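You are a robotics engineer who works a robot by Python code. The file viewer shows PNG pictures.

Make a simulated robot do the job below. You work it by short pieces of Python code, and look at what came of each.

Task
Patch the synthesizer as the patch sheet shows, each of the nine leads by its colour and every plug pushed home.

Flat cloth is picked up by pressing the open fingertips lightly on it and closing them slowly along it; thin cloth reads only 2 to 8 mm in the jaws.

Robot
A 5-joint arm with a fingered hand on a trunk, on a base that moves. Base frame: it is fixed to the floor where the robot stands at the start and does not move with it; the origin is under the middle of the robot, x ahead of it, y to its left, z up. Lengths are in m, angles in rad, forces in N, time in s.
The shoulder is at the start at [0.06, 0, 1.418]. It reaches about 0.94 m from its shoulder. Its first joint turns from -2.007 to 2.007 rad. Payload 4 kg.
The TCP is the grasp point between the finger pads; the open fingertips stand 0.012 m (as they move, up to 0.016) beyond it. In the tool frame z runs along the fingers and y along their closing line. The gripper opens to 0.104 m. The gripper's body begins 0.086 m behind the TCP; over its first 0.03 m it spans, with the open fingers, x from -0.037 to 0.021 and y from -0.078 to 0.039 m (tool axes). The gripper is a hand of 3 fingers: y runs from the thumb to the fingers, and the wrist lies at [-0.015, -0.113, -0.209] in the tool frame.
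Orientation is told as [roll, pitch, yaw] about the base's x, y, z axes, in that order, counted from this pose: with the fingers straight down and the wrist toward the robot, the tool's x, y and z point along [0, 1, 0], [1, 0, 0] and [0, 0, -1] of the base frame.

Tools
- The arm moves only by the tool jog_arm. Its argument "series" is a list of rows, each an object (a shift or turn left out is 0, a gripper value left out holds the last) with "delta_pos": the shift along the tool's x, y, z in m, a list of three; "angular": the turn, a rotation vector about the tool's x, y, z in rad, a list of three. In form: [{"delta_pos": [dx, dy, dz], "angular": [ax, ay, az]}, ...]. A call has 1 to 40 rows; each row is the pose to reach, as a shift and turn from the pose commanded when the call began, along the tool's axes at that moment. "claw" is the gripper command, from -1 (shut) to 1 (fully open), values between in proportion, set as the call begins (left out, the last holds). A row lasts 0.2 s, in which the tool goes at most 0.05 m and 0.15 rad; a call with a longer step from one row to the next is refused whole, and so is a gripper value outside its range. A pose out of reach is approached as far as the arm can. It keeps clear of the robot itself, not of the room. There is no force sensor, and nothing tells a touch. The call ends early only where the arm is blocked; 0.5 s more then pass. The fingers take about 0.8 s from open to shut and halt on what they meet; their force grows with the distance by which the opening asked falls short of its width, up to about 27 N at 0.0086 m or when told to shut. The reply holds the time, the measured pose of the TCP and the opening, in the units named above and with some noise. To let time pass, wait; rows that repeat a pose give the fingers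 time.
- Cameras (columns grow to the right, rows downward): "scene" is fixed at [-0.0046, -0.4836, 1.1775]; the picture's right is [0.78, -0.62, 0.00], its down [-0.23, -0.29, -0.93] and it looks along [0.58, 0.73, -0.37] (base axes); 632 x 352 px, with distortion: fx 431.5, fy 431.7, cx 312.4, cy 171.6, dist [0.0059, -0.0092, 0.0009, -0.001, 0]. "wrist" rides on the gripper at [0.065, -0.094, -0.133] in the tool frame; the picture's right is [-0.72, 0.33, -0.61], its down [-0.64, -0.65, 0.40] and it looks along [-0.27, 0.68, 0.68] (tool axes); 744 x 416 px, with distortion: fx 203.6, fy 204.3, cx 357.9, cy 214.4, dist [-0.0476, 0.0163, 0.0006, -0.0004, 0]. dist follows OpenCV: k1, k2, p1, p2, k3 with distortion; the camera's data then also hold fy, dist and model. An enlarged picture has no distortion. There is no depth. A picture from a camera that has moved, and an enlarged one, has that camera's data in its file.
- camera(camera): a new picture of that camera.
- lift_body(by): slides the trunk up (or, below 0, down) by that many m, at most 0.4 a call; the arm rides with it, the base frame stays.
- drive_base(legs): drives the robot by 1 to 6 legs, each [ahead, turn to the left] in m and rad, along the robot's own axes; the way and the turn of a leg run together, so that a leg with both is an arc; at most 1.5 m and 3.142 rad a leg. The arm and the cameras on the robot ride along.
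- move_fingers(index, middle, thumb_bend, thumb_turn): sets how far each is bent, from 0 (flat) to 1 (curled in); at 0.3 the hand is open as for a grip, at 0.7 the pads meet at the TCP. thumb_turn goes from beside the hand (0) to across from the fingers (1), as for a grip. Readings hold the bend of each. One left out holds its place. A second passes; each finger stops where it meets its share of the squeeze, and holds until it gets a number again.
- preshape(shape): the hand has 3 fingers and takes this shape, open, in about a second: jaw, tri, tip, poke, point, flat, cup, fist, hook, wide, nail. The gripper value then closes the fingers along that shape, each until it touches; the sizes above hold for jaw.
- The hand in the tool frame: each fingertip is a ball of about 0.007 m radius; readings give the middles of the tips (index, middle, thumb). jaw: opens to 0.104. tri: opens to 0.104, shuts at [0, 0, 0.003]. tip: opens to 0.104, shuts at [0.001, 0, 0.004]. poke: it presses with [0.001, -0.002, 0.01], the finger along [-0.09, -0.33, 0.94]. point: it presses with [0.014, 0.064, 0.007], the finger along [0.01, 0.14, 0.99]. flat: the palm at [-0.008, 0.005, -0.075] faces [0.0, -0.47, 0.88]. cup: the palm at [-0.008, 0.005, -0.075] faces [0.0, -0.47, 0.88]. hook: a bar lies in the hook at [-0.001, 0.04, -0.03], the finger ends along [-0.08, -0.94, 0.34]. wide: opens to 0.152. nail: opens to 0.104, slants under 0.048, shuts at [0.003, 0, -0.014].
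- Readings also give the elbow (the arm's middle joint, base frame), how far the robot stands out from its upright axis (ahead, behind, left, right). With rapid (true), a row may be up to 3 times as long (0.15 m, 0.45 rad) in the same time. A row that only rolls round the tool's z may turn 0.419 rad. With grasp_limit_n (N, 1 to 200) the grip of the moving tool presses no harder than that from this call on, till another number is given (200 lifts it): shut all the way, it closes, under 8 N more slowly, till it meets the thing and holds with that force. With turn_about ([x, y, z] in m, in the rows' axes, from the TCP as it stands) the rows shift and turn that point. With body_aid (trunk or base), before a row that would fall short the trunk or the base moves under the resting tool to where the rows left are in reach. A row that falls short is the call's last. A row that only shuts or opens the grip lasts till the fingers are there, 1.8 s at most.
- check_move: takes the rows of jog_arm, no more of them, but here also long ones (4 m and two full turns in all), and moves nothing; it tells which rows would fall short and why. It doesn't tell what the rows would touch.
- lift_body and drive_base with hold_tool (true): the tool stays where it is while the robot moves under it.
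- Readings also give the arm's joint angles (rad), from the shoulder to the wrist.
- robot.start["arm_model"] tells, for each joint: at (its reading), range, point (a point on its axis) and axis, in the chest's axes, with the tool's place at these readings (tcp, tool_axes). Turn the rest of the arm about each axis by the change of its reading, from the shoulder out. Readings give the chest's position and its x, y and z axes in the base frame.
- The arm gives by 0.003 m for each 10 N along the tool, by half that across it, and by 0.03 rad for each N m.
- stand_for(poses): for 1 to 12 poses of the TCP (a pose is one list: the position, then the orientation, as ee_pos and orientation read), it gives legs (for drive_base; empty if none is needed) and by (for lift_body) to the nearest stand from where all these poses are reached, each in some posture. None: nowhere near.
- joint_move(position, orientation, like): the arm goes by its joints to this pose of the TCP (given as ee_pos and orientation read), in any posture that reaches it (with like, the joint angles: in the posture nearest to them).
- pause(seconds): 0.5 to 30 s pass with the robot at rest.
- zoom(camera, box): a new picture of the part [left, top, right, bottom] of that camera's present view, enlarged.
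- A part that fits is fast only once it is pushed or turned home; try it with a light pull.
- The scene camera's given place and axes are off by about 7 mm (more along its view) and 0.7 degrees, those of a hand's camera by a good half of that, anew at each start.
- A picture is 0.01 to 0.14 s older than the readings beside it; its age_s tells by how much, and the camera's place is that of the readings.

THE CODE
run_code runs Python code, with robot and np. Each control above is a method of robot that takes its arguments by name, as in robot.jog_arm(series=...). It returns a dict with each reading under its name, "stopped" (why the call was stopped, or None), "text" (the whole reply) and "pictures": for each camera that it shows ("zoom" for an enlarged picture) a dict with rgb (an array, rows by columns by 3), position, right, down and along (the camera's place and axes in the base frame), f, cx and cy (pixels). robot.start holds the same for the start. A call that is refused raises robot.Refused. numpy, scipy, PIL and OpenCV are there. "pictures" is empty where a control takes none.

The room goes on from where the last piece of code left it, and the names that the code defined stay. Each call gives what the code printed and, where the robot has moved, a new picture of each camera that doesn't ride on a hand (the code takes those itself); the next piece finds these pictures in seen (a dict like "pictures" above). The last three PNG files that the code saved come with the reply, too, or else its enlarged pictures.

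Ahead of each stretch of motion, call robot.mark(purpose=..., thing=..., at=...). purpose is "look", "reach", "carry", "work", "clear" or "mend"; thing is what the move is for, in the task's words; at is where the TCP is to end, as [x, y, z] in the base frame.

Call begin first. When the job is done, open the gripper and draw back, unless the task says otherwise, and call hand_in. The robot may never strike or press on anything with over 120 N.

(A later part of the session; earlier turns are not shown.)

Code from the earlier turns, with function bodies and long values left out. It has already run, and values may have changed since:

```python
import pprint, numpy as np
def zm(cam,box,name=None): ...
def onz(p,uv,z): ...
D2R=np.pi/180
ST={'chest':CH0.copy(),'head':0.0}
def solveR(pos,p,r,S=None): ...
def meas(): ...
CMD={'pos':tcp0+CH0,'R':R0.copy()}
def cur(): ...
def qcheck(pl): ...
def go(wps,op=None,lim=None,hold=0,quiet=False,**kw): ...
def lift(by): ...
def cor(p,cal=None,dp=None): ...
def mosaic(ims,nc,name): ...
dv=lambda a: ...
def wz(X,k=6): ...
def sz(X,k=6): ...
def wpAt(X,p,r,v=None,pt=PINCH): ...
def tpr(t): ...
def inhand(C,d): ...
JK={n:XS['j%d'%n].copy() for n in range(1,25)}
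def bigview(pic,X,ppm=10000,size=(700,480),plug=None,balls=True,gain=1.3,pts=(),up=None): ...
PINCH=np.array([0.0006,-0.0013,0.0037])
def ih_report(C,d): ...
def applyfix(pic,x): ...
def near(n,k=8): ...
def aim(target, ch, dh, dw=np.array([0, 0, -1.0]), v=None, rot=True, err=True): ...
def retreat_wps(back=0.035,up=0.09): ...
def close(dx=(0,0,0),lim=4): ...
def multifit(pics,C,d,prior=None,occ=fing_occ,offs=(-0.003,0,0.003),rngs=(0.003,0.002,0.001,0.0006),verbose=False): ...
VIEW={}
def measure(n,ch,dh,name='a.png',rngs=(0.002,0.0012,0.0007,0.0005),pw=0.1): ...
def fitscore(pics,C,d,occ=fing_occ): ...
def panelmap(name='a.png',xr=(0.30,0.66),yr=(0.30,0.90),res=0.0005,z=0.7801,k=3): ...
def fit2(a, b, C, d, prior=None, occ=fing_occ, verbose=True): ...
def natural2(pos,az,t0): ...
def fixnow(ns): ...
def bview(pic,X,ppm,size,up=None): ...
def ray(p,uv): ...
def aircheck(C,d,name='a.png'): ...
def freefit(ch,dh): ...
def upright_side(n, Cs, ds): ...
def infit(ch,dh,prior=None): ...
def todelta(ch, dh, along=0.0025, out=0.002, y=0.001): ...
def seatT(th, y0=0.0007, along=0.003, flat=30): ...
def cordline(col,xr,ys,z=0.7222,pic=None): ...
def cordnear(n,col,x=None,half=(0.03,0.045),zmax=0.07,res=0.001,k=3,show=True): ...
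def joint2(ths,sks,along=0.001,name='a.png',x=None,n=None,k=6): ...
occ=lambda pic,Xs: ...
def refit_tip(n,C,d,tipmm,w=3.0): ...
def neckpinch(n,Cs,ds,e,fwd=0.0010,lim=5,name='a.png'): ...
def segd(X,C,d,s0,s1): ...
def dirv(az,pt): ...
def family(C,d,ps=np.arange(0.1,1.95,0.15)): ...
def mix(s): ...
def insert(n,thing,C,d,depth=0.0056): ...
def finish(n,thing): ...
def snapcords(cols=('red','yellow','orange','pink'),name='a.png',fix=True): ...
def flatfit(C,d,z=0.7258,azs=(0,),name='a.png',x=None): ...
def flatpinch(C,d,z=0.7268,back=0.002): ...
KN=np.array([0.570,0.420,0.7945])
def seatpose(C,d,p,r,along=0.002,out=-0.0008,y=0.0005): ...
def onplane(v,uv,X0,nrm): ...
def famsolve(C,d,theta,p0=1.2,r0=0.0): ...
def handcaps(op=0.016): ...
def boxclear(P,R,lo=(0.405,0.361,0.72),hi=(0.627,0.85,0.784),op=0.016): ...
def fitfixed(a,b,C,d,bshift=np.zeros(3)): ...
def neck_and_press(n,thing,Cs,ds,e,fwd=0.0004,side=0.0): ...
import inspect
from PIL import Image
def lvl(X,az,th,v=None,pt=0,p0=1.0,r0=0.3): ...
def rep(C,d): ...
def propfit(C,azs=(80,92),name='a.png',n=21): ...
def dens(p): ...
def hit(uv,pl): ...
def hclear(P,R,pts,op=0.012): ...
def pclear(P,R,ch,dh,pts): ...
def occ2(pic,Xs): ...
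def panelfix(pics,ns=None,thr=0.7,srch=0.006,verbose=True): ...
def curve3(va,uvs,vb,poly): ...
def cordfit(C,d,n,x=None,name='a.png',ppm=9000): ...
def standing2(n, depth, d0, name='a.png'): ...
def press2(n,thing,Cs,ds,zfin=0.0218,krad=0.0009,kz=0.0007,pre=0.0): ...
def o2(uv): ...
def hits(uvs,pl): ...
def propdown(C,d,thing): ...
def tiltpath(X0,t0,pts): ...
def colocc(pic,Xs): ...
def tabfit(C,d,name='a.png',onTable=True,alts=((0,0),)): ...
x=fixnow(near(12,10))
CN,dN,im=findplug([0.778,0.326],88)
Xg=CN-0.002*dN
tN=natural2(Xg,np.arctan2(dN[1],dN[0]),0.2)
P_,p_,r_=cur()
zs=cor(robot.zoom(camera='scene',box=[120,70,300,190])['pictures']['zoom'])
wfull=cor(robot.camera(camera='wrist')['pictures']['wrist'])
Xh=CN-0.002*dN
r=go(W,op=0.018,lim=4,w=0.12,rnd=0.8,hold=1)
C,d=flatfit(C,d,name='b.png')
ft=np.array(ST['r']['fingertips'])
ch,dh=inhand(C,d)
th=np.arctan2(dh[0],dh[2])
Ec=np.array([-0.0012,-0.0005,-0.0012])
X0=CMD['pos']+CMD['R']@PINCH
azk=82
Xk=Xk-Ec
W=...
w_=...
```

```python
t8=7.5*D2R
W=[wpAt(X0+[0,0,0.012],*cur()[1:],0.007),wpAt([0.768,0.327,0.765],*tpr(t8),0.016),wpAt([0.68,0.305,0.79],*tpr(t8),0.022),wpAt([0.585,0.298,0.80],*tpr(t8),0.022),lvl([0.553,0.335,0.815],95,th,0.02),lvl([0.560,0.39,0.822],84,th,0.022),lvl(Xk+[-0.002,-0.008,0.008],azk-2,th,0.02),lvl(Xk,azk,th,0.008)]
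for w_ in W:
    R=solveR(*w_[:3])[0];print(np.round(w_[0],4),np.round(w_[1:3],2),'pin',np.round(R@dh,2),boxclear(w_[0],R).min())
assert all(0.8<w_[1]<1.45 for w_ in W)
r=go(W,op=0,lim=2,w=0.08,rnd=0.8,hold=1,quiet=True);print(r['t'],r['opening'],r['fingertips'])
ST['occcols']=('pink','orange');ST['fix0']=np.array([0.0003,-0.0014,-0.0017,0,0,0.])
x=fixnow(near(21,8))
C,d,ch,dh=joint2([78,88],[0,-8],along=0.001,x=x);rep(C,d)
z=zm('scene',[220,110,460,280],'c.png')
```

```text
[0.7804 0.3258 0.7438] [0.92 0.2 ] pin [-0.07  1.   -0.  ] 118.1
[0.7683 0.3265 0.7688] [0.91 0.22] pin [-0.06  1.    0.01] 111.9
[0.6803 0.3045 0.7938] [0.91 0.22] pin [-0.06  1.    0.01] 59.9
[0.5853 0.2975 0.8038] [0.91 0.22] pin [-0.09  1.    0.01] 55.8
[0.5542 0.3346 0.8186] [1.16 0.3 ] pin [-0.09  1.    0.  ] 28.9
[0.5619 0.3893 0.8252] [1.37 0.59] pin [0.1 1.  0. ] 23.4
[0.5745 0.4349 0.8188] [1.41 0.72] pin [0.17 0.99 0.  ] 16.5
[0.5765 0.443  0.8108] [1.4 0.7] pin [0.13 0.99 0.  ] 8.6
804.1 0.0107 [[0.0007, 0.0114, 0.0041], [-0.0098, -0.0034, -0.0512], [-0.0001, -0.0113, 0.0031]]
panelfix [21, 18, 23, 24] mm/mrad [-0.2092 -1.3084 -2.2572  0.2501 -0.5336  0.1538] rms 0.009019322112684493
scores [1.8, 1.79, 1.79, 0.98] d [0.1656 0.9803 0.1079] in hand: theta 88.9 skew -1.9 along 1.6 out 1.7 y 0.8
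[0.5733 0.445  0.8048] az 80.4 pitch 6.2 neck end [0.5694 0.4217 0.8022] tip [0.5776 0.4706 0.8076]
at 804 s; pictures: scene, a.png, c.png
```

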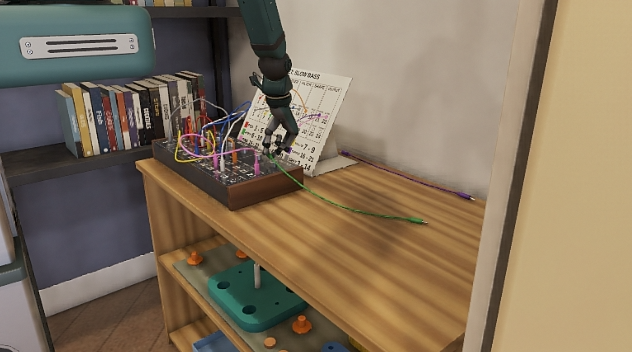

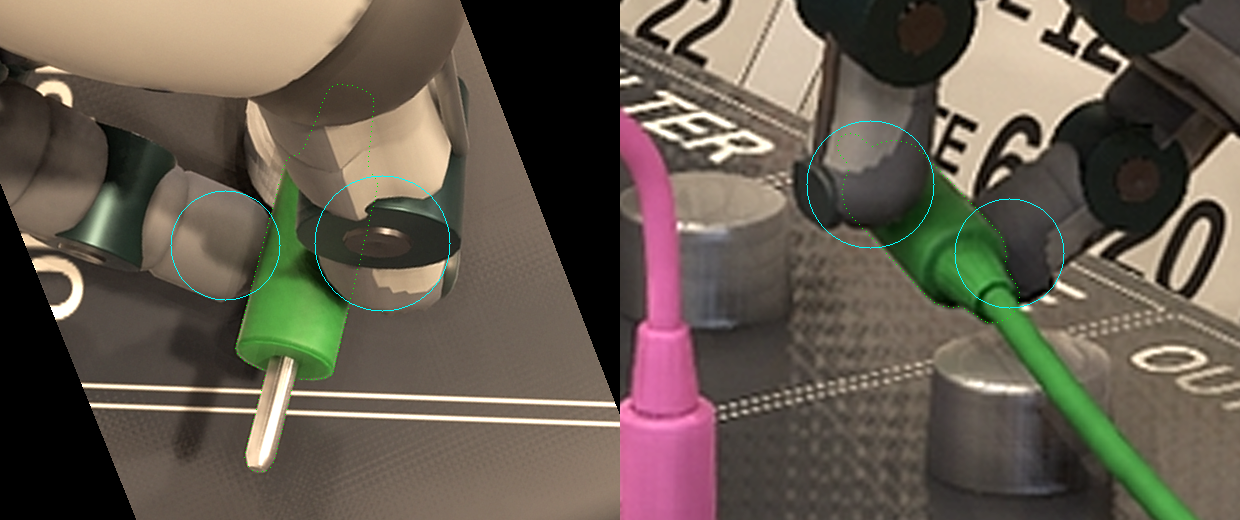

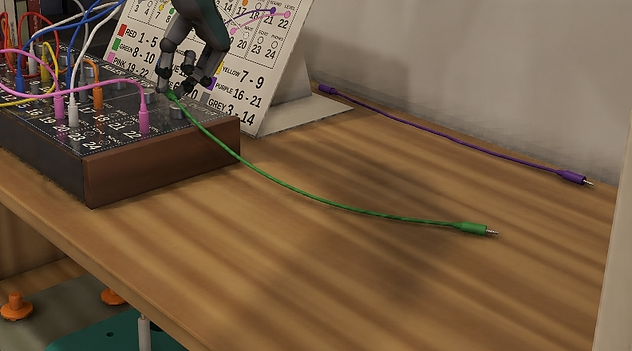

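```python
C,d,ch,dh=propdown(C,d,'green lead, left plug')
```

```text
806.5 0.012 [[0.0011, 0.0129, 0.0036], [-0.0077, -0.0027, -0.0511], [0.0004, -0.0152, 0.0029]]
panelfix [21, 18, 23, 24] mm/mrad [-0.7736 -0.8367 -2.381   0.5302 -0.625  -0.3499] rms 0.012208681656603488
[1.74, 1.74, 1.74, 1.74, 1.21, 1.15]
[0.5727 0.4457 0.7976] az 83.4 pitch -5.5 neck end [0.57   0.4223 0.7999] tip [0.5757 0.4716 0.7951]
in hand: theta 77.3 skew 1.2 along 2.5 out 0.9 y -1.1
planned theta 68.0 skew -0.1
planned theta 60.0 skew -0.1
planned theta 52.0 skew -0.0
planned theta 40.5 skew -8.0
809.4 0.0153 [[0.0, 0.0146, 0.0044], [-0.0097, -0.0042, -0.0478], [0.0, -0.0156, 0.0032]]
panelfix [21, 18] mm/mrad [ 0.3808 -1.7038 -1.4108 -0.0704  0.0668  0.5237] rms 0.012384026449669223
[1.66, 1.65, 1.64, 1.64, 1.08, 0.78]
[0.5722 0.4461 0.7987] az 81.7 pitch -3.6 neck end [0.5687 0.4227 0.8002] tip [0.5759 0.472  0.7971]
in hand: theta 42.2 skew -6.8 along 2.3 out -1.8 y -1.4
at 809 s; pictures: scene, b.png, a.png
```

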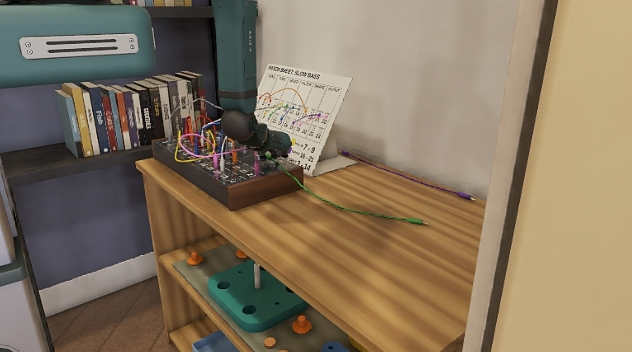

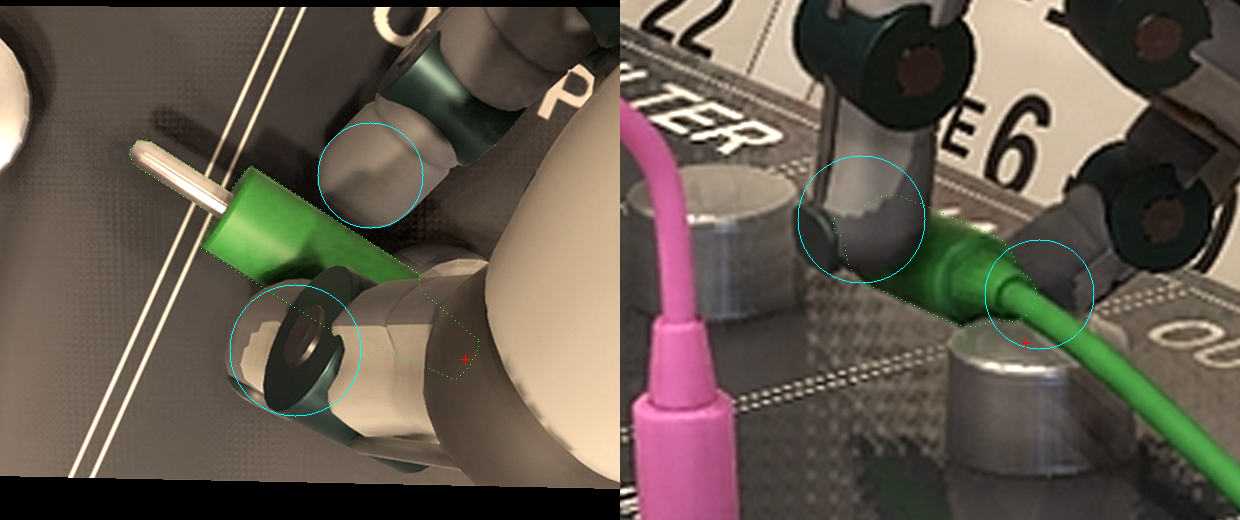

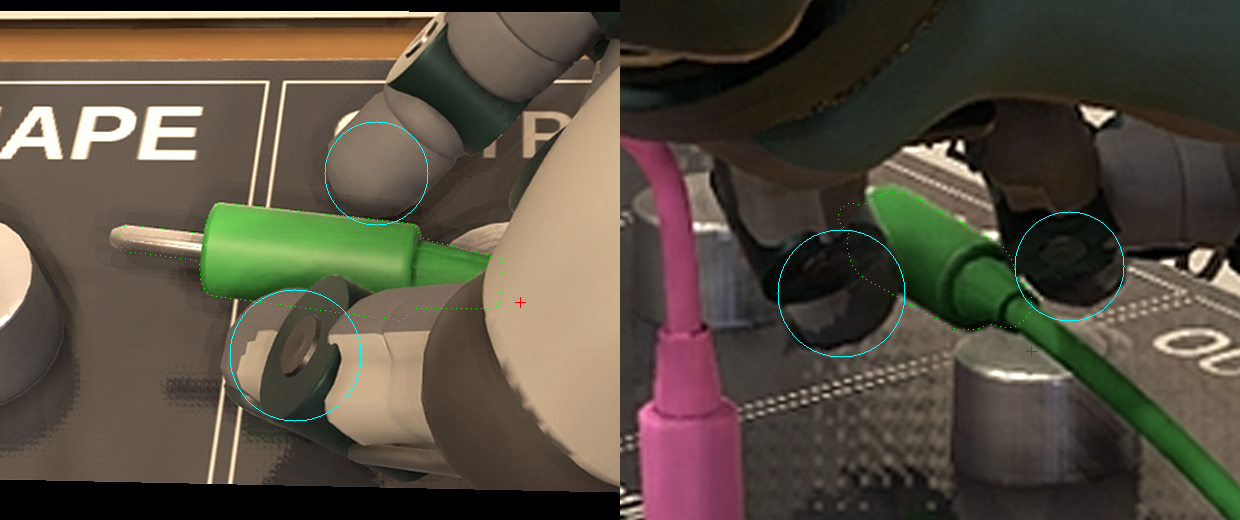

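```python
r=close(dx=-0.0005*CMD['R'][:,1]+[0,0,0.0005],lim=2)
x=fixnow(near(21,8));a=applyfix(wz(C),x);b=sz(C)
C,d=multifit([a,b],C,d);rep(C,d);print(fitscore([a],C,d),fitscore([b],C,d));ch,dh=ih_report(C,d)
v_=ch-PINCH;assert np.linalg.norm(v_)<0.0045 and 36<np.arctan2(dh[0],dh[2])/D2R<52
X0=CMD['pos']+CMD['R']@PINCH
W=tiltpath(X0,44,[(X0+[0,0.001,0.010],44,0.008),([0.572,0.447,0.835],32,0.02),([0.565,0.447,0.865],18,0.02),([0.546,0.449,0.899],3,0.02),([0.513,0.466,0.93],-12,0.022),([0.484,0.510,0.937],-27,0.022),([0.473,0.57,0.93],-39,0.022),([0.483,0.623,0.912],-46,0.02),([0.498,0.627,0.885],-46,0.016),([0.5015,0.625,0.872],-46,0.012)])
robot.mark(purpose='carry',thing='green lead, left plug to jack 10',at=[float(v) for v in JK[10]+[0,0,0.045]])
r=go(W,op=0,lim=5,v=0.03,w=0.11,rnd=0.7,hold=1,quiet=True);print(r['t'],r['opening'],r['fingertips'])
Image.fromarray(robot.camera(camera='wrist')['pictures']['wrist']['rgb']).resize((1488,832),Image.LANCZOS).save('c.png')
ST['fix0']=np.array([0.0018,-0.0015,-0.0015,0,0,0.]);ST['occcols']=('pink','orange','yellow','blue','white')
x=fixnow(near(10,14))
C,d,ch,dh=joint2([42,52],[-8,2],along=0.002,x=x,n=10)
z=zm('scene',[120,60,340,220],'b.png')
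```

```text
t 810.5 stopped None open 0.007 bend [0.65, 0.95, 0.68, 1.0] chest [0.043, 0.1544, 1.2805]
 cmd [0.5728 0.4415 0.8022] meas [0.5725 0.4411 0.8023] err mm [-0.3389 -0.3908  0.14  ] rot mrad [ 0.2973  1.5619 -1.3519] ee-meas [-0.277   0.8517 -0.1002]
 tips [[0.001, 0.0123, 0.0032], [-0.0088, -0.0032, -0.0502], [0.0001, -0.0119, 0.0033]]
panelfix [21, 18] mm/mrad [ 1.1002 -0.6948 -1.9072 -0.0499 -0.1192 -0.1381] rms 0.009493452808268361
[0.5745 0.4461 0.7986] az 79.5 pitch -3.8 neck end [0.5702 0.4229 0.8002] tip [0.5793 0.4718 0.7969]
0.7794225309149014 0.8894677115258056
in hand: theta 42.2 skew -4.5 along 2.6 out -0.7 y 1.0
817.1 0.0064 [[0.0013, 0.0114, 0.0036], [-0.0088, -0.0028, -0.057], [0.0003, -0.012, 0.0033]]
panelfix [10, 11, 15, 16, 8] mm/mrad [ 1.9398 -1.1198 -1.6271 -0.3539  2.1131 -1.3182] rms 0.04331586205242356
scores [1.77, 1.28, 1.26, 0.95] d [-0.1727 -0.0656 -0.9828] in hand: theta 56.1 skew -2.6 along 2.8 out -0.9 y 0.7
tip-jack [-6.2428  0.2731 62.1386]
at 817 s; pictures: scene, c.png, a.png, b.png
```

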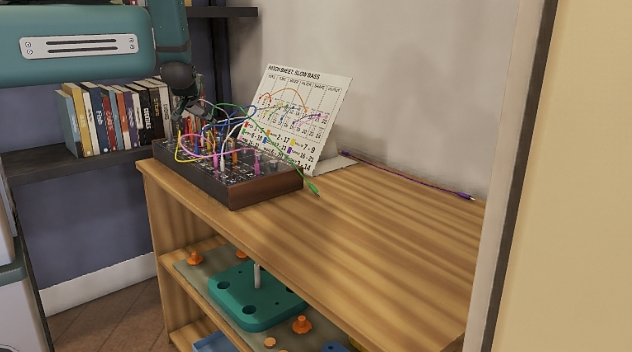

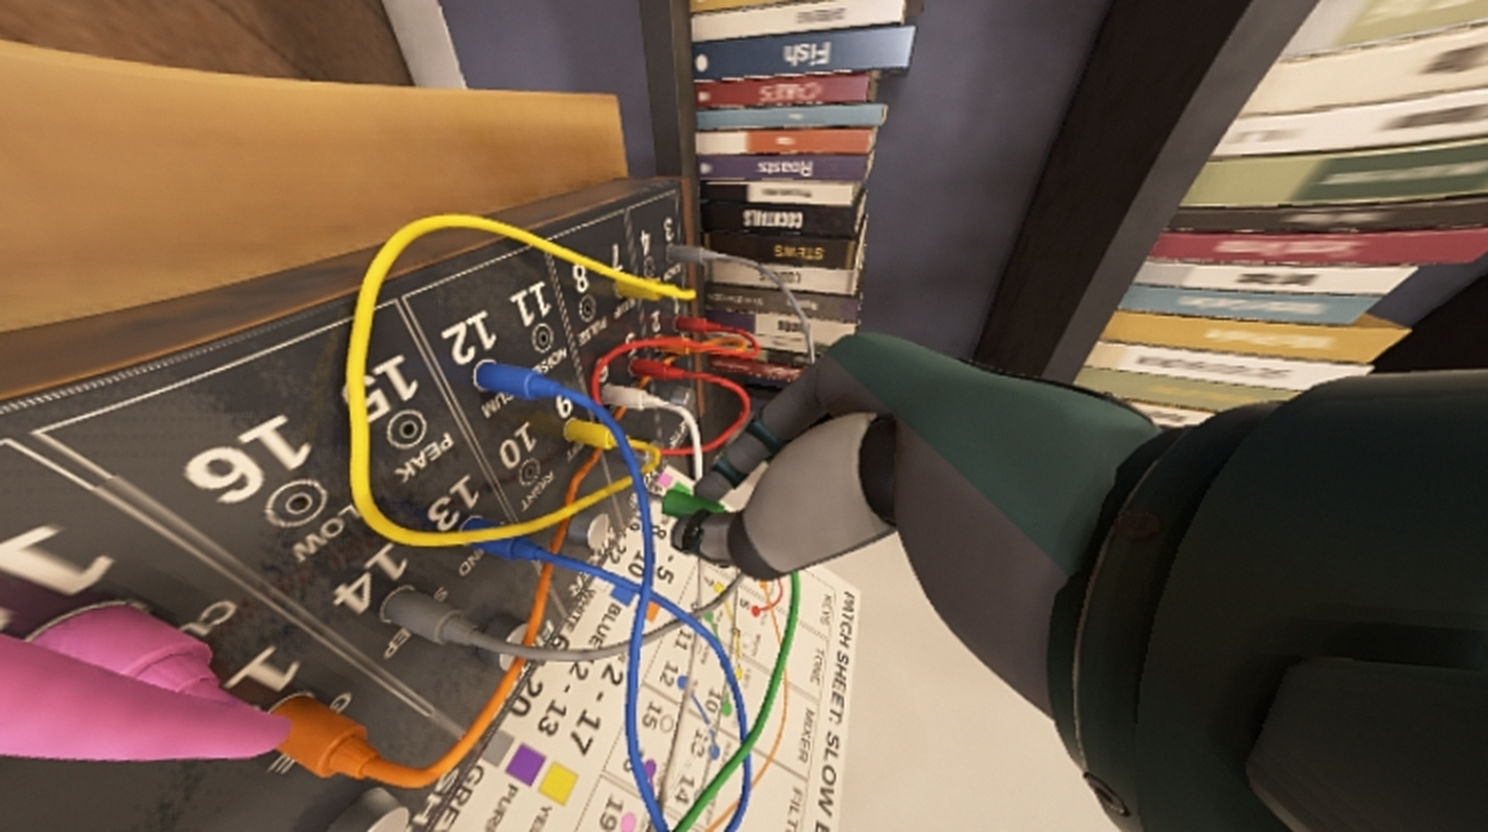

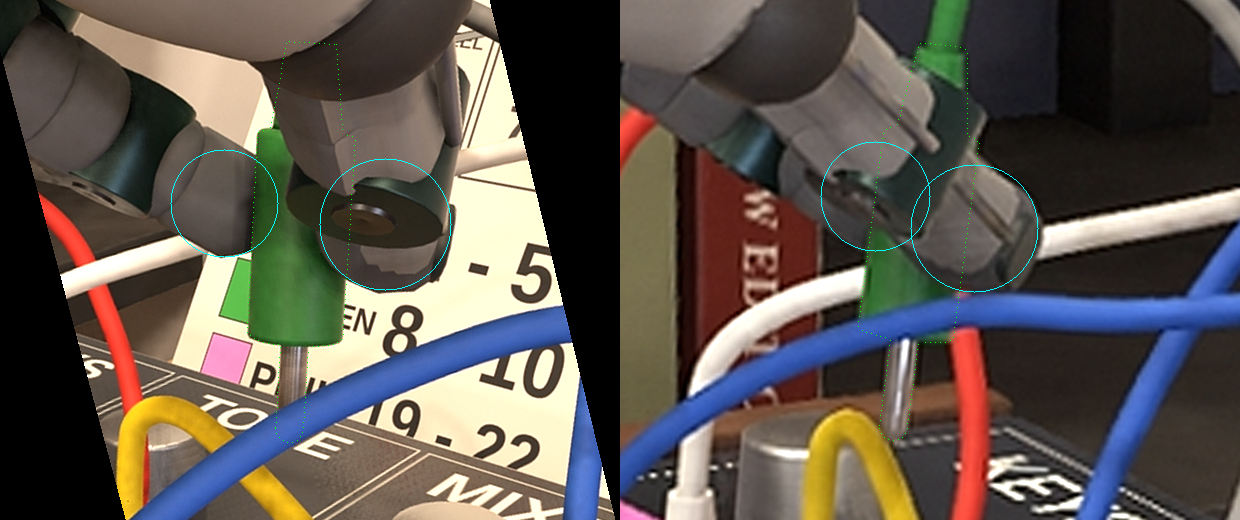

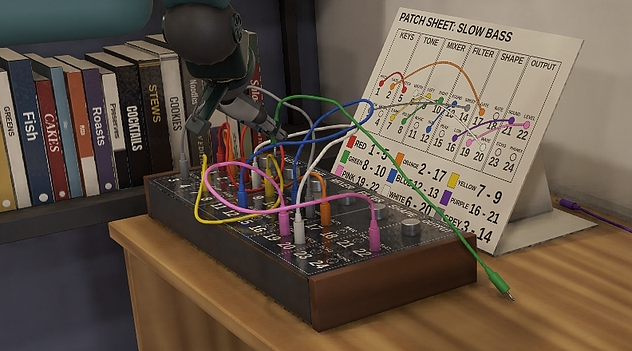

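```python
dw=d*0.3+np.array([0,0,-0.7]);dw/=np.linalg.norm(dw)
W=[aim(JK[10]+[0.001,0.001,0.052],ch,dh,dw=dw,v=0.010),aim(JK[10]+[0,0.0005,0.018],ch,dh,dw=dw,v=0.012),aim(JK[10]+[-0.001,-0.0003,0.0035],ch,dh,dw=dw,v=0.006)]
for w_ in W:
    R=solveR(*w_[:3])[0];print(np.round(w_[0],4),np.round(w_[1:3],2),'cam',np.round(w_[0]+R@np.array([0.065,-0.094,-0.133]),3),'12 top in tool',np.round(R.T@(JK[12]+[0,0,0.037]-w_[0]),3))
r=go(W,w=0.08,hold=1,rnd=0.6,quiet=True);print(r['t'],r['opening'],r['fingertips'])
Image.fromarray(robot.camera(camera='wrist')['pictures']['wrist']['rgb']).resize((1488,832),Image.LANCZOS).save('c.png')
C,d,ch,dh=measure(10,ch,dh)
```

```text
[0.5021 0.6242 0.8648] [ 0.47 -1.12] cam [0.372 0.51  0.889] 12 top in tool [ 0.071  0.002 -0.015]
[0.5011 0.6237 0.8308] [ 0.47 -1.12] cam [0.371 0.509 0.855] 12 top in tool [ 0.043  0.004 -0.034]
[0.5001 0.6229 0.8163] [ 0.47 -1.12] cam [0.37  0.508 0.841] 12 top in tool [ 0.031  0.005 -0.042]
819.4 0.0059 [[0.0013, 0.0114, 0.0036], [-0.0088, -0.0028, -0.057], [-0.0006, -0.0108, 0.004]]
panelfix [11, 15, 16, 8] mm/mrad [ 1.3179 -0.3564 -1.2069 -1.442   0.0851  0.9277] rms 0.011122657677046016
cands [(1.77, [-1.4, 0.0, 3.8]), (1.76, [-1.4, 0.1, 3.8]), (1.72, [-1.7, -0.2, 3.8]), (1.72, [-1.6, -0.1, 3.8]), (1.72, [-1.6, -0.1, 3.8])]
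tip-jack mm [-1.4391  0.0449  3.8487] d [-0.0283 -0.0147 -0.9995] score 0.93 0.83 true-cmd [ 1.3178 -0.7003 -0.7018]
in hand: theta 54.5 skew -2.5 along 2.7 out -1.0 y 0.9
at 819 s; pictures: scene, c.png, a.png
```

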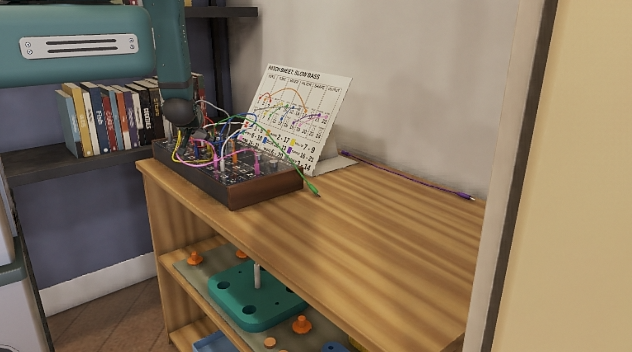

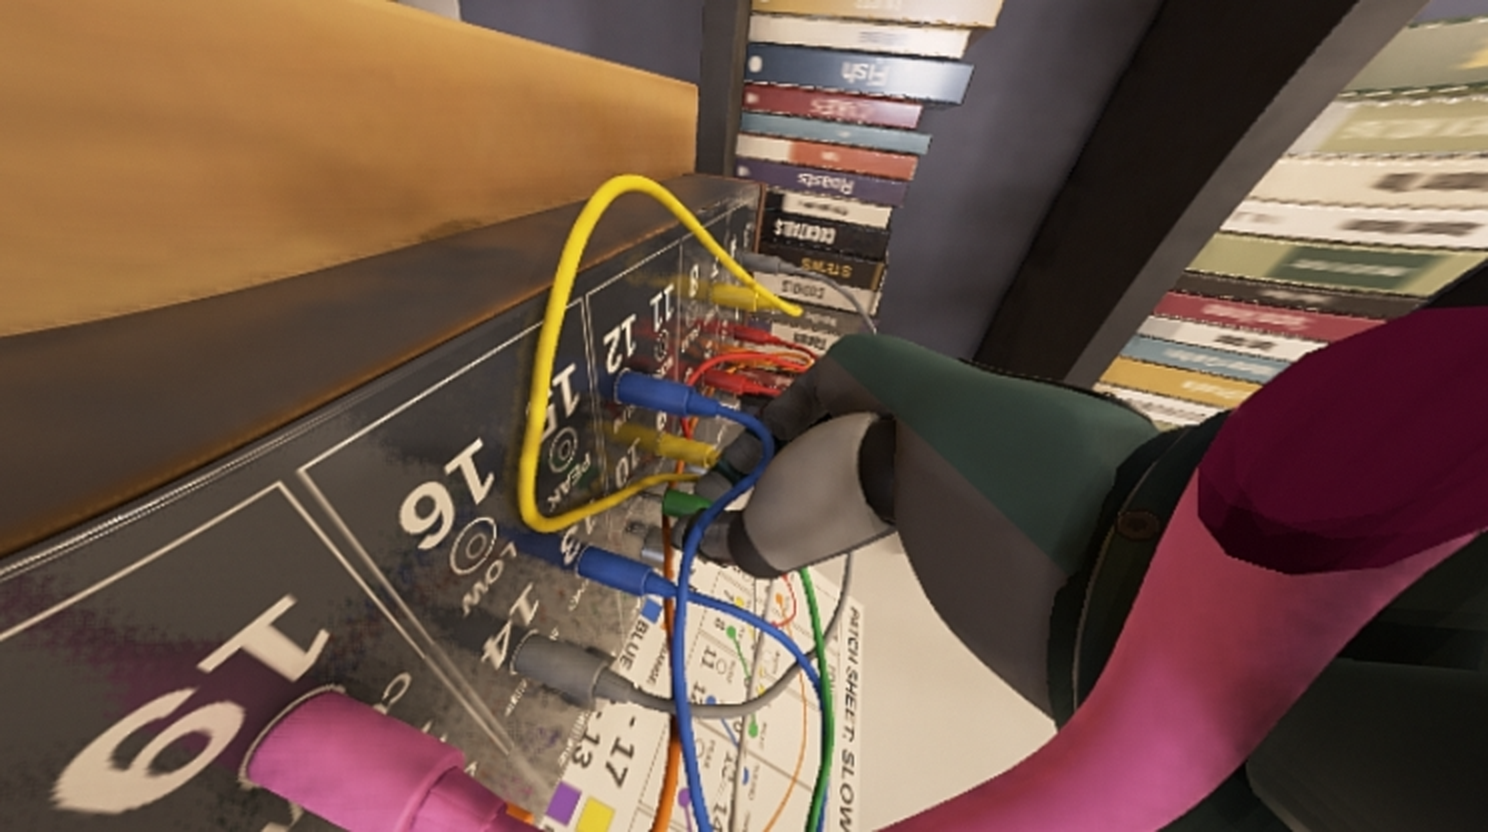

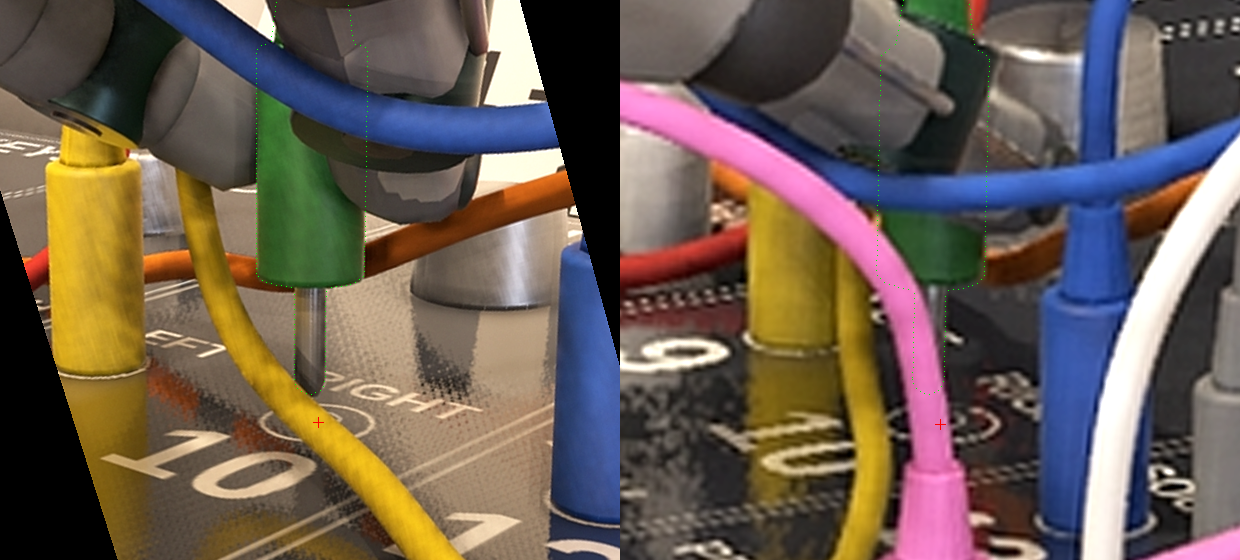

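```python
K=curve3(VIEW['a'],[(197,200),(208,280),(245,350),(290,402),(340,455),(400,520)],VIEW['b'],[(238,215),(238,300),(248,370),(253,440),(248,500),(232,560)])
print(np.round((K-JK[10])*1e3,1),np.round(np.linalg.norm((K-JK[10])[:,:2],axis=1)*1e3,1))
assert np.linalg.norm((K-JK[10])[:,:2],axis=1).min()>0.0085
Cs,ds,e=insert(10,'green lead, left plug',C,d)
```

```text
[[ -4.2  14.7  24.5]
 [ -3.9  13.3  15.3]
 [ -7.3   4.4   9.4]
 [-11.1  -5.7   6.5]
 [-15.7 -16.5   4.5]
 [-21.9 -29.    2.9]] [15.2 13.9  8.5 12.5 22.8 36.3]
t 820.7 stopped None open 0.0057 bend [0.66, 0.99, 0.69, 1.0] chest [0.0426, 0.1542, 1.2806]
 cmd [0.5016 0.6229 0.8068] meas [0.501  0.622  0.8071] err mm [-0.5964 -0.9087  0.2868] rot mrad [-2.2446  4.3133  2.8197] ee-meas [ 0.0115  2.4373 -0.0254]
 tips [[0.0013, 0.0114, 0.0036], [-0.0088, -0.0028, -0.057], [0.0007, -0.011, 0.0038]]
panelfix [15, 16] mm/mrad [ 2.0714  0.0158  0.492  -0.3228  0.3222 -0.1772] rms 0.004962730090997435
cands [(1.76, [-0.035, 0.005]), (1.76, [-0.035, 0.005]), (1.75, [-0.036, 0.005]), (1.75, [-0.036, 0.005]), (1.75, [-0.036, 0.004]), (1.75, [-0.036, 0.004]), (1.74, [-0.036, 0.004])]
gap mm 10.3 lean [-0.0353  0.0049 -0.9994] C-jack [ 0.3216 -0.1549 22.9742]
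in hand: theta 54.9 skew -1.3 along 1.9 out -1.6 y 0.6
panelfix [11, 15, 16, 8] mm/mrad [ 2.4069 -1.2521 -0.8497 -0.6539  0.0132 -0.1803] rms 0.012884185259369883
cands [(1.68, [0.012, 0.083]), (1.68, [0.011, 0.084]), (1.67, [0.012, 0.084]), (1.67, [0.014, 0.086]), (1.65, [0.012, 0.07]), (1.65, [0.012, 0.07]), (1.64, [0.015, 0.07])]
gap mm 9.9 lean [ 0.0122  0.0834 -0.9964] C-jack [-0.5595 -1.5344 22.5715]
neck err: fwd -1.9 side -2.5 up -0.0
at 823 s; pictures: scene, b.png, a.png
```

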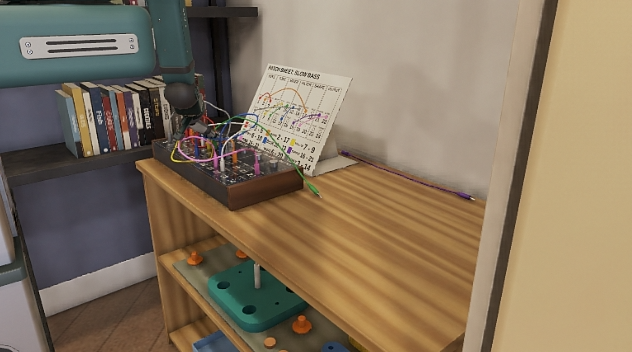

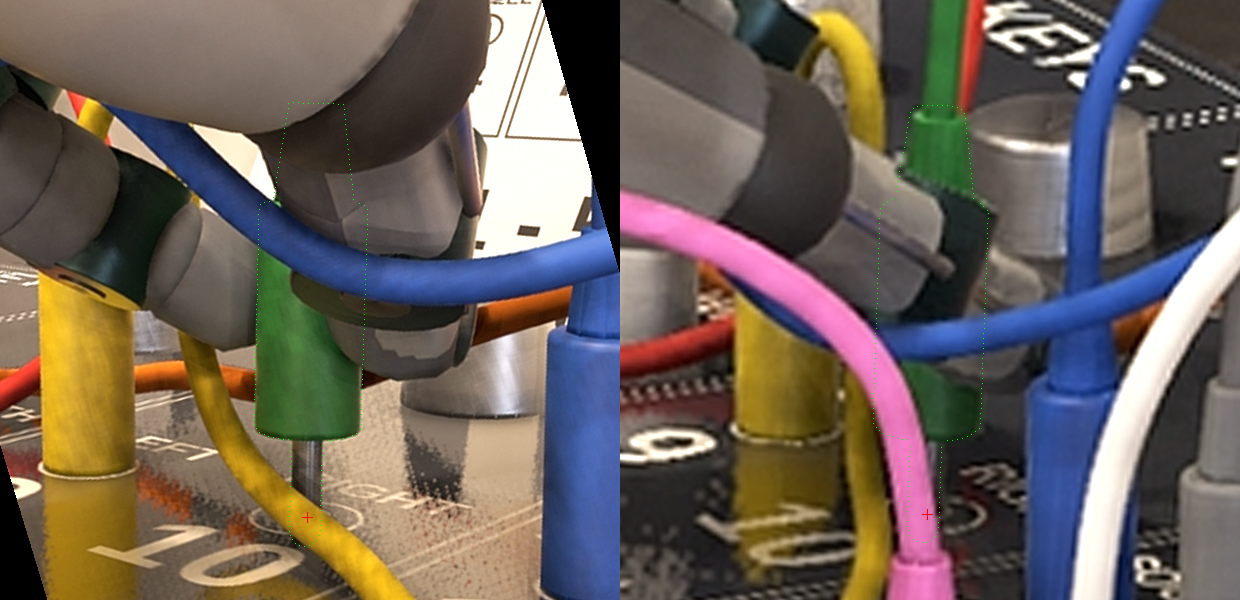

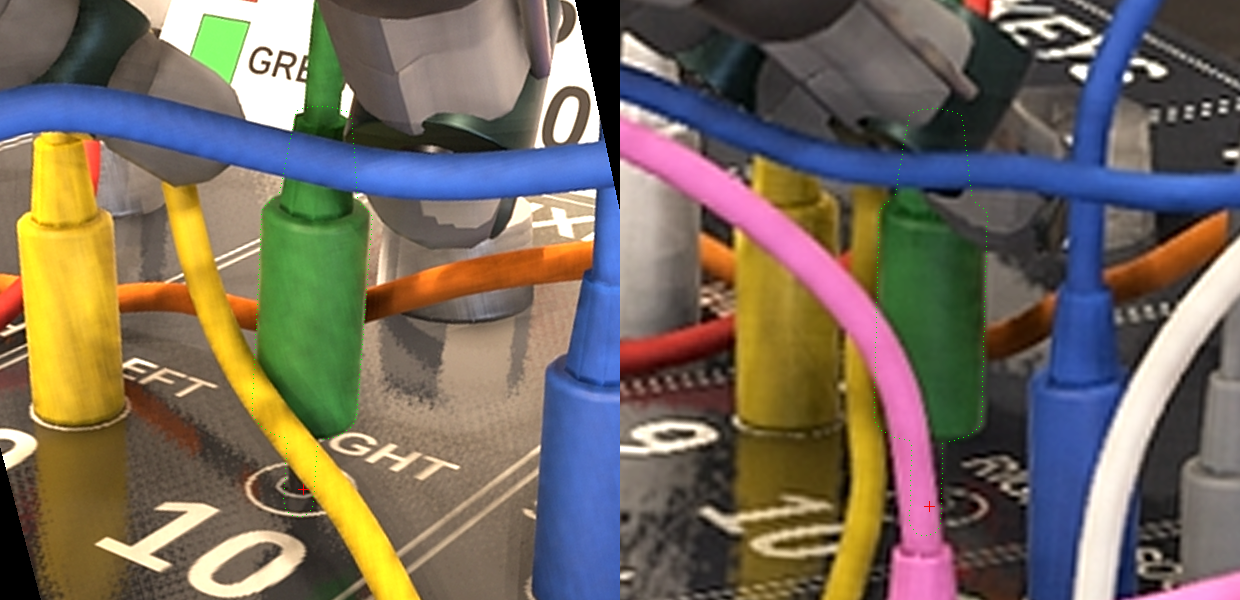

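```python
Cs,ds,e=neck_and_press(10,'green lead, left plug',Cs,ds,e+[0,0,0.0004]+0.0003*ST['R'][:,1],fwd=0.0008,side=0.0009)
```

```text
neck pinch 18.0 [[0.0, 0.0081, 0.0048], [-0.0087, -0.0041, -0.0509], [0.0002, -0.0099, 0.0042]]
panelfix [11, 15, 16, 8] mm/mrad [ 1.4265 -0.9659 -1.8253 -1.899  -0.0575  0.8681] rms 0.015717315024856342
cands [(1.63, [0.016, 0.076]), (1.63, [0.016, 0.075]), (1.63, [0.016, 0.076]), (1.63, [0.015, 0.075]), (1.62, [0.012, 0.072]), (1.62, [0.013, 0.071]), (1.61, [0.008, 0.069])]
gap mm 10.1 lean [ 0.0157  0.0757 -0.997 ] C-jack [-0.4842 -1.5463 22.8039]
neck err: fwd -1.2 side -0.3 up -1.1
None [[0.0, 0.0081, 0.0048], [-0.0095, -0.0021, -0.0581], [-0.0032, -0.0091, 0.0031]]
pinch-jack [ 0.4238  0.1748 29.3467] true-cmd [1.8814 0.4074 7.7964] chest tilt 0.0012 0.0009
deflection 7.5 pinch height 29.3
pinch-jack [ 0.3167 -1.1168 32.1935] true-cmd [ 1.7989 -0.8499 -0.8939] chest tilt 0.0001 -0.0004
at 828 s; pictures: scene, b.png, a.png
```

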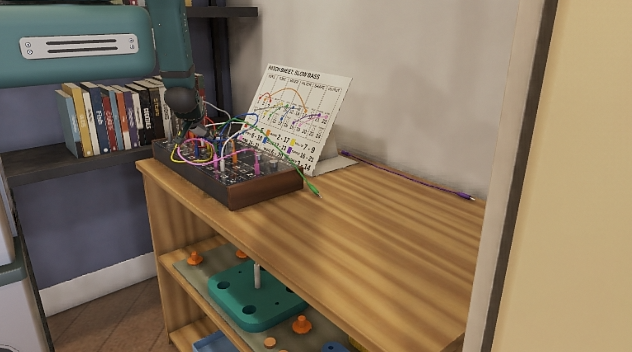

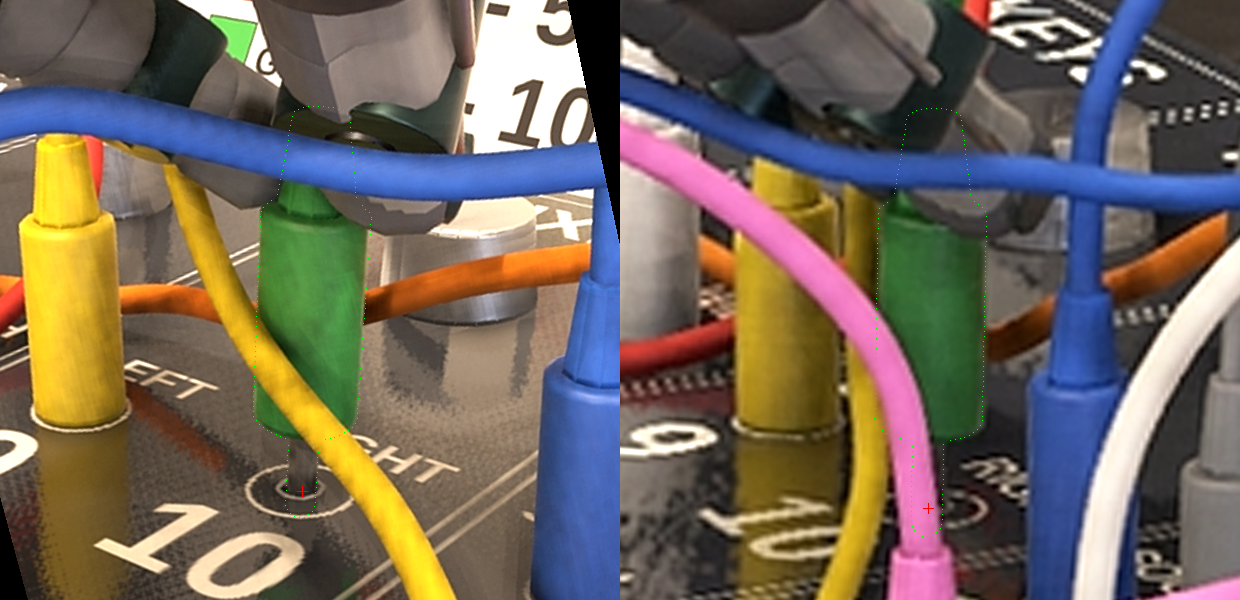

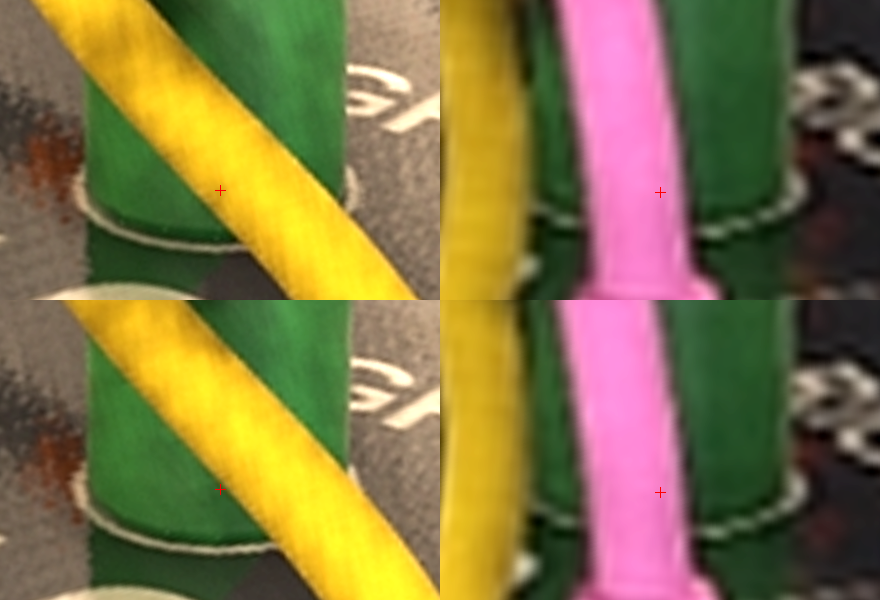

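```python
w_=retreat_wps(0.022)[:2]
robot.mark(purpose='clear',thing='green lead, left plug in jack 10',at=[float(x) for x in w_[-1][0]])
r=go(w_,op=0.017,lim=4,quiet=True,rnd=0.5)
z=zm('scene',[140,70,360,220],'b.png')
Xh=np.array([0.63,0.325,0.745]);b=sz(Xh,6);vb=bview(b,Xh,5000,(620,520),up=[0,0,1])
Image.fromarray(np.clip(vb['rgb']*1.2,0,255).astype(np.uint8)).save('a.png')
```

```text
at 830 s; pictures: scene, b.png, a.png
```

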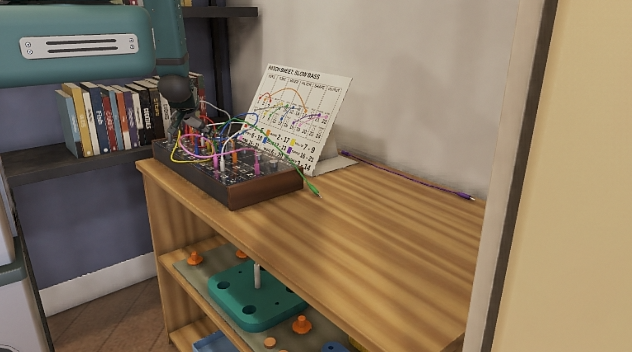

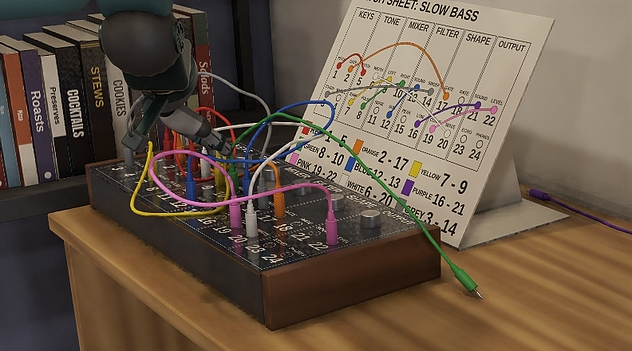

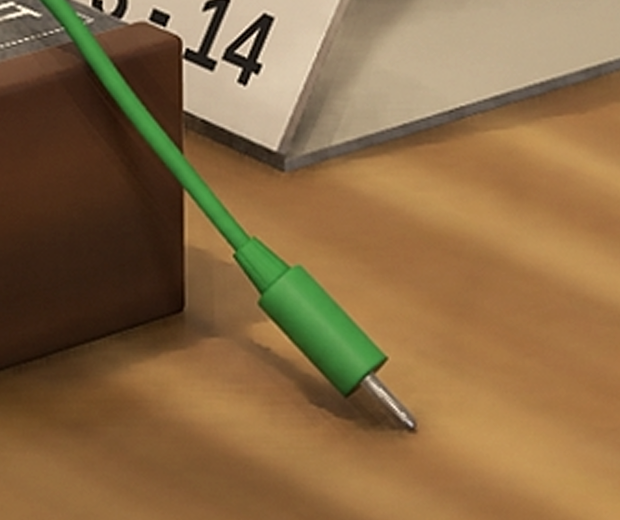

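```python
ST['occcols']=();res=[]
T=onz(vb,(412,427),0.7212);Eg=onz(vb,(78,38),0.786);print(T,Eg,np.arctan2(*(T-Eg)[1::-1])/D2R)
nrm=np.cross(T-Eg,[0,0,1]);N=onplane(vb,(245,246),T,nrm/np.linalg.norm(nrm));print(N,np.linalg.norm(N-T))
o,dd=ray(vb,(245,246));dd=dd/np.linalg.norm(dd);X=o+np.outer(np.linspace(0.95,1.25,3000),dd);D=np.linalg.norm(X-T,axis=1);ii=np.where(D<0.0495)[0];print(X[ii[0]],X[ii[-1]])
dF=(T-N)/np.linalg.norm(T-N);CF=T-0.026*dF;rep(CF,dF)
fam=family(CF,dF,ps=np.arange(0.8,1.7,0.1))
```

```text
[0.6283 0.2904 0.7212] [0.6041 0.3671 0.786 ] -72.50045811177695
[0.6163 0.3285 0.7504] 0.04948991683195228
[0.6053 0.3141 0.758 ] [0.6163 0.3285 0.7505]
[0.622  0.3104 0.7366] az -72.5 pitch -36.2 neck end [0.6162 0.3286 0.7506] tip [0.6283 0.2902 0.7211]
p 0.80 r 0.06 theta -56 y [0.97 0.21 0.12] z [ 0.11  0.07 -0.99] 
p 0.90 r -0.02 theta -53 y [0.96 0.28 0.02] z [ 0.03 -0.   -1.  ] 
p 1.00 r -0.11 theta -50 y [ 0.93  0.35 -0.08] z [-0.05 -0.08 -1.  ] 
p 1.10 r -0.19 theta -48 y [ 0.89  0.42 -0.18] z [-0.13 -0.16 -0.98] 
p 1.20 r -0.28 theta -46 y [ 0.83  0.48 -0.28] z [-0.19 -0.23 -0.95] 
p 1.30 r -0.37 theta -44 y [ 0.76  0.53 -0.38] z [-0.25 -0.3  -0.92] 
p 1.40 r -0.45 theta -43 y [ 0.67  0.57 -0.47] z [-0.3  -0.37 -0.88] 
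p 1.50 r -0.53 theta -42 y [ 0.57  0.6  -0.55] z [-0.35 -0.43 -0.83] 
p 1.60 r -0.60 theta -42 y [ 0.47  0.63 -0.62] z [-0.39 -0.48 -0.78]
at 830 s; pictures: none, as the robot has not moved
```

```python
pg,rg=famsolve(CF,dF,-45*D2R,1.2,-0.3);print(pg,rg)
wg=wpAt(CF-0.002*dF,pg,rg);Rg=solveR(*wg)[0];print(boxclear(wg[0],Rg,op=0.018))
robot.mark(purpose='reach',thing='green lead, right plug',at=[float(v) for v in wg[0]])
P_,p_,r_=cur()
W=[(P_+[-0.018,0.004,0.06],p_,r_,0.035),(np.array([0.452,0.60,0.96]),0.72,-0.68,0.045),(np.array([0.49,0.43,0.97]),0.92,-0.35,0.048),(np.array([0.60,0.32,0.87]),1.15,rg,0.048),(wg[0]-Rg[:,2]*0.055+[0,-0.006,0],pg,rg,0.04),(wg[0]-Rg[:,2]*0.024+[0,-0.006,0],pg,rg,0.02)]
r=go(W,w=0.13,rnd=0.9,op=0.018,lim=4,hold=1,quiet=True);print(r['t'],r['fingertips'])
P,R=meas();ST['P0']=P.copy();xs=np.r_[CMD['pos']+ST['Etab']-P,0,0,0];xs[:3]=0.5*xs[:3]+0.5*np.array([-0.0005,0,-0.0015]);ST['P'],ST['R']=P+xs[:3],R
a=applyfix(wz(CF,6),xs);b=sz(CF,6)
C,d,Cs_,ds_=fit2(a,b,CF,dF);ch,dh=ih_report(C,d)
mosaic([bigview(p,CF,7000,(620,520),plug=(c_,d_),up=[0,0,1]) for p,c_,d_ in zip((a,b),Cs_,ds_)],2,'a.png')
z=zm('scene',[130,70,350,220],'b.png')
```

```text
1.253587769082004 -0.32856613846133603
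[46.6 43.1 41.6 37.2 28.9 24.6 24.6 35.3 32.8]
834.3 [[0.0006, 0.0165, 0.0039], [-0.0082, -0.0039, -0.0469], [0.0001, -0.0168, 0.0024]]
view score 0.92 [0.6214 0.3097 0.7362] az -67.7 pitch -39.0
view score 0.76 [0.6216 0.3111 0.737 ] az -88.6 pitch -21.9
joined [0.6208 0.3101 0.7376] miss [0. 0.] az -72.0 pitch -34.7 tip [0.6275 0.2896 0.7227]
in hand: theta -46.5 skew -0.4 along 13.6 out 18.1 y 3.0
at 834 s; pictures: scene, a.png, b.png
```

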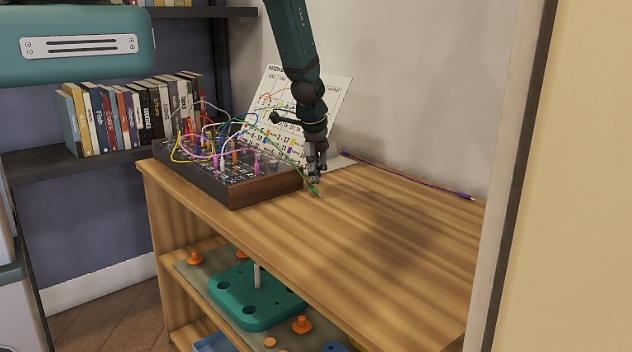

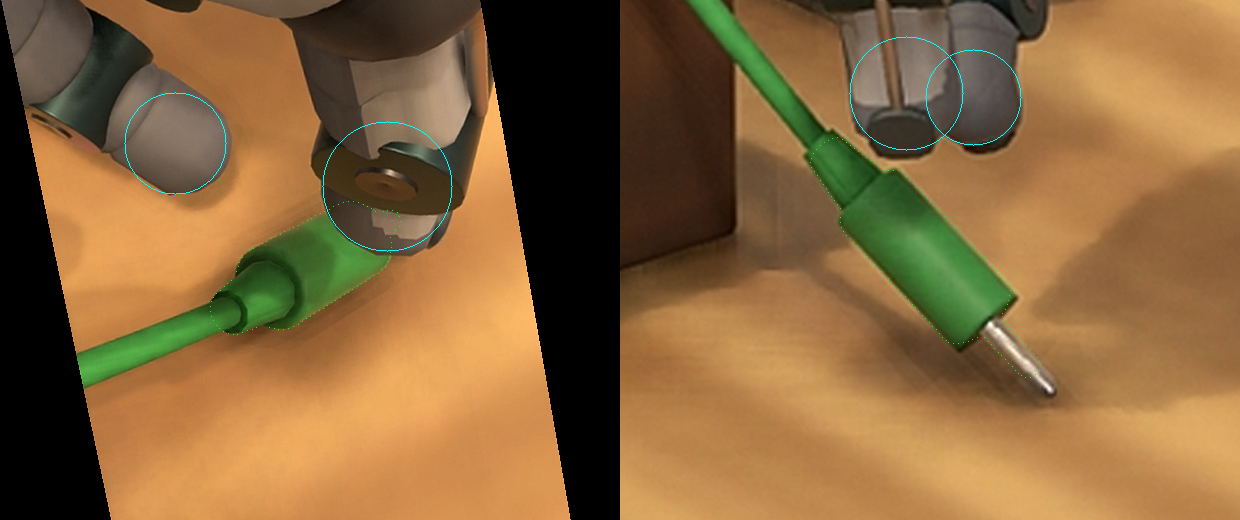

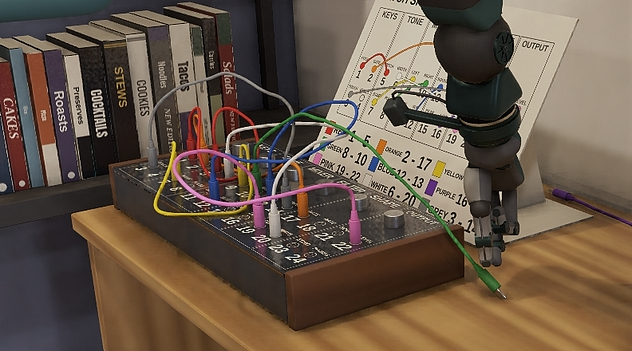

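```python
C=np.array([0.6212,0.3099,0.7371]);d=dirv(-70.5,-37)
wg=seatpose(C,d,pg,rg,along=0.002,out=-0.0008,y=0.0004);Rg=solveR(*wg)[0]
n_=np.cross(d,Rg[:,1]);n_*=np.sign(n_@Rg[:,2])
r=go([(wg[0]-Rg[:,2]*0.005-n_*0.006,pg,rg,0.012),wg+(0.006,)],w=0.1,rnd=0.5,hold=1,quiet=True)
r=close(lim=2)
P,R=meas();ST['P0']=P.copy();xs=np.r_[CMD['pos']+ST['Etab']-P,0,0,0];xs[:3]=0.5*xs[:3]+0.5*np.array([-0.0005,0,-0.0015]);ST['P'],ST['R']=P+xs[:3],R
a=applyfix(wz(C,6),xs);b=sz(C,6)
C,d,Cs_,ds_=fit2(a,b,C,d);ch,dh=ih_report(C,d)
mosaic([bigview(p,C,8000,(620,520),plug=(c_,d_)) for p,c_,d_ in zip((a,b),Cs_,ds_)],2,'a.png')
```

```text
planned theta -44.9 skew 1.7
t 836.9 stopped None open 0.0109 bend [0.67, 0.95, 0.65, 1.0] chest [0.0434, 0.1538, 1.282]
 cmd [0.6229 0.3125 0.7416] meas [0.6222 0.3127 0.7426] err mm [-0.7492  0.2049  0.9592] rot mrad [ 0.9825  0.9321 -0.0887] ee-meas [-1.1941  0.1928 -0.3602]
 tips [[0.0007, 0.0105, 0.0045], [-0.009, -0.0038, -0.0508], [-0.0001, -0.014, 0.0041]]
view score 0.95 [0.6204 0.311  0.7363] az -64.3 pitch -44.2
view score 0.81 [0.6205 0.3107 0.7374] az -67.1 pitch -40.0
joined [0.6204 0.311  0.7371] miss [0.4 0.4] az -67.8 pitch -40.2 tip [0.6279 0.2925 0.7202]
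in hand: theta -42.8 skew 4.8 along 1.2 out 0.2 y 0.4
at 837 s; pictures: scene, a.png
```

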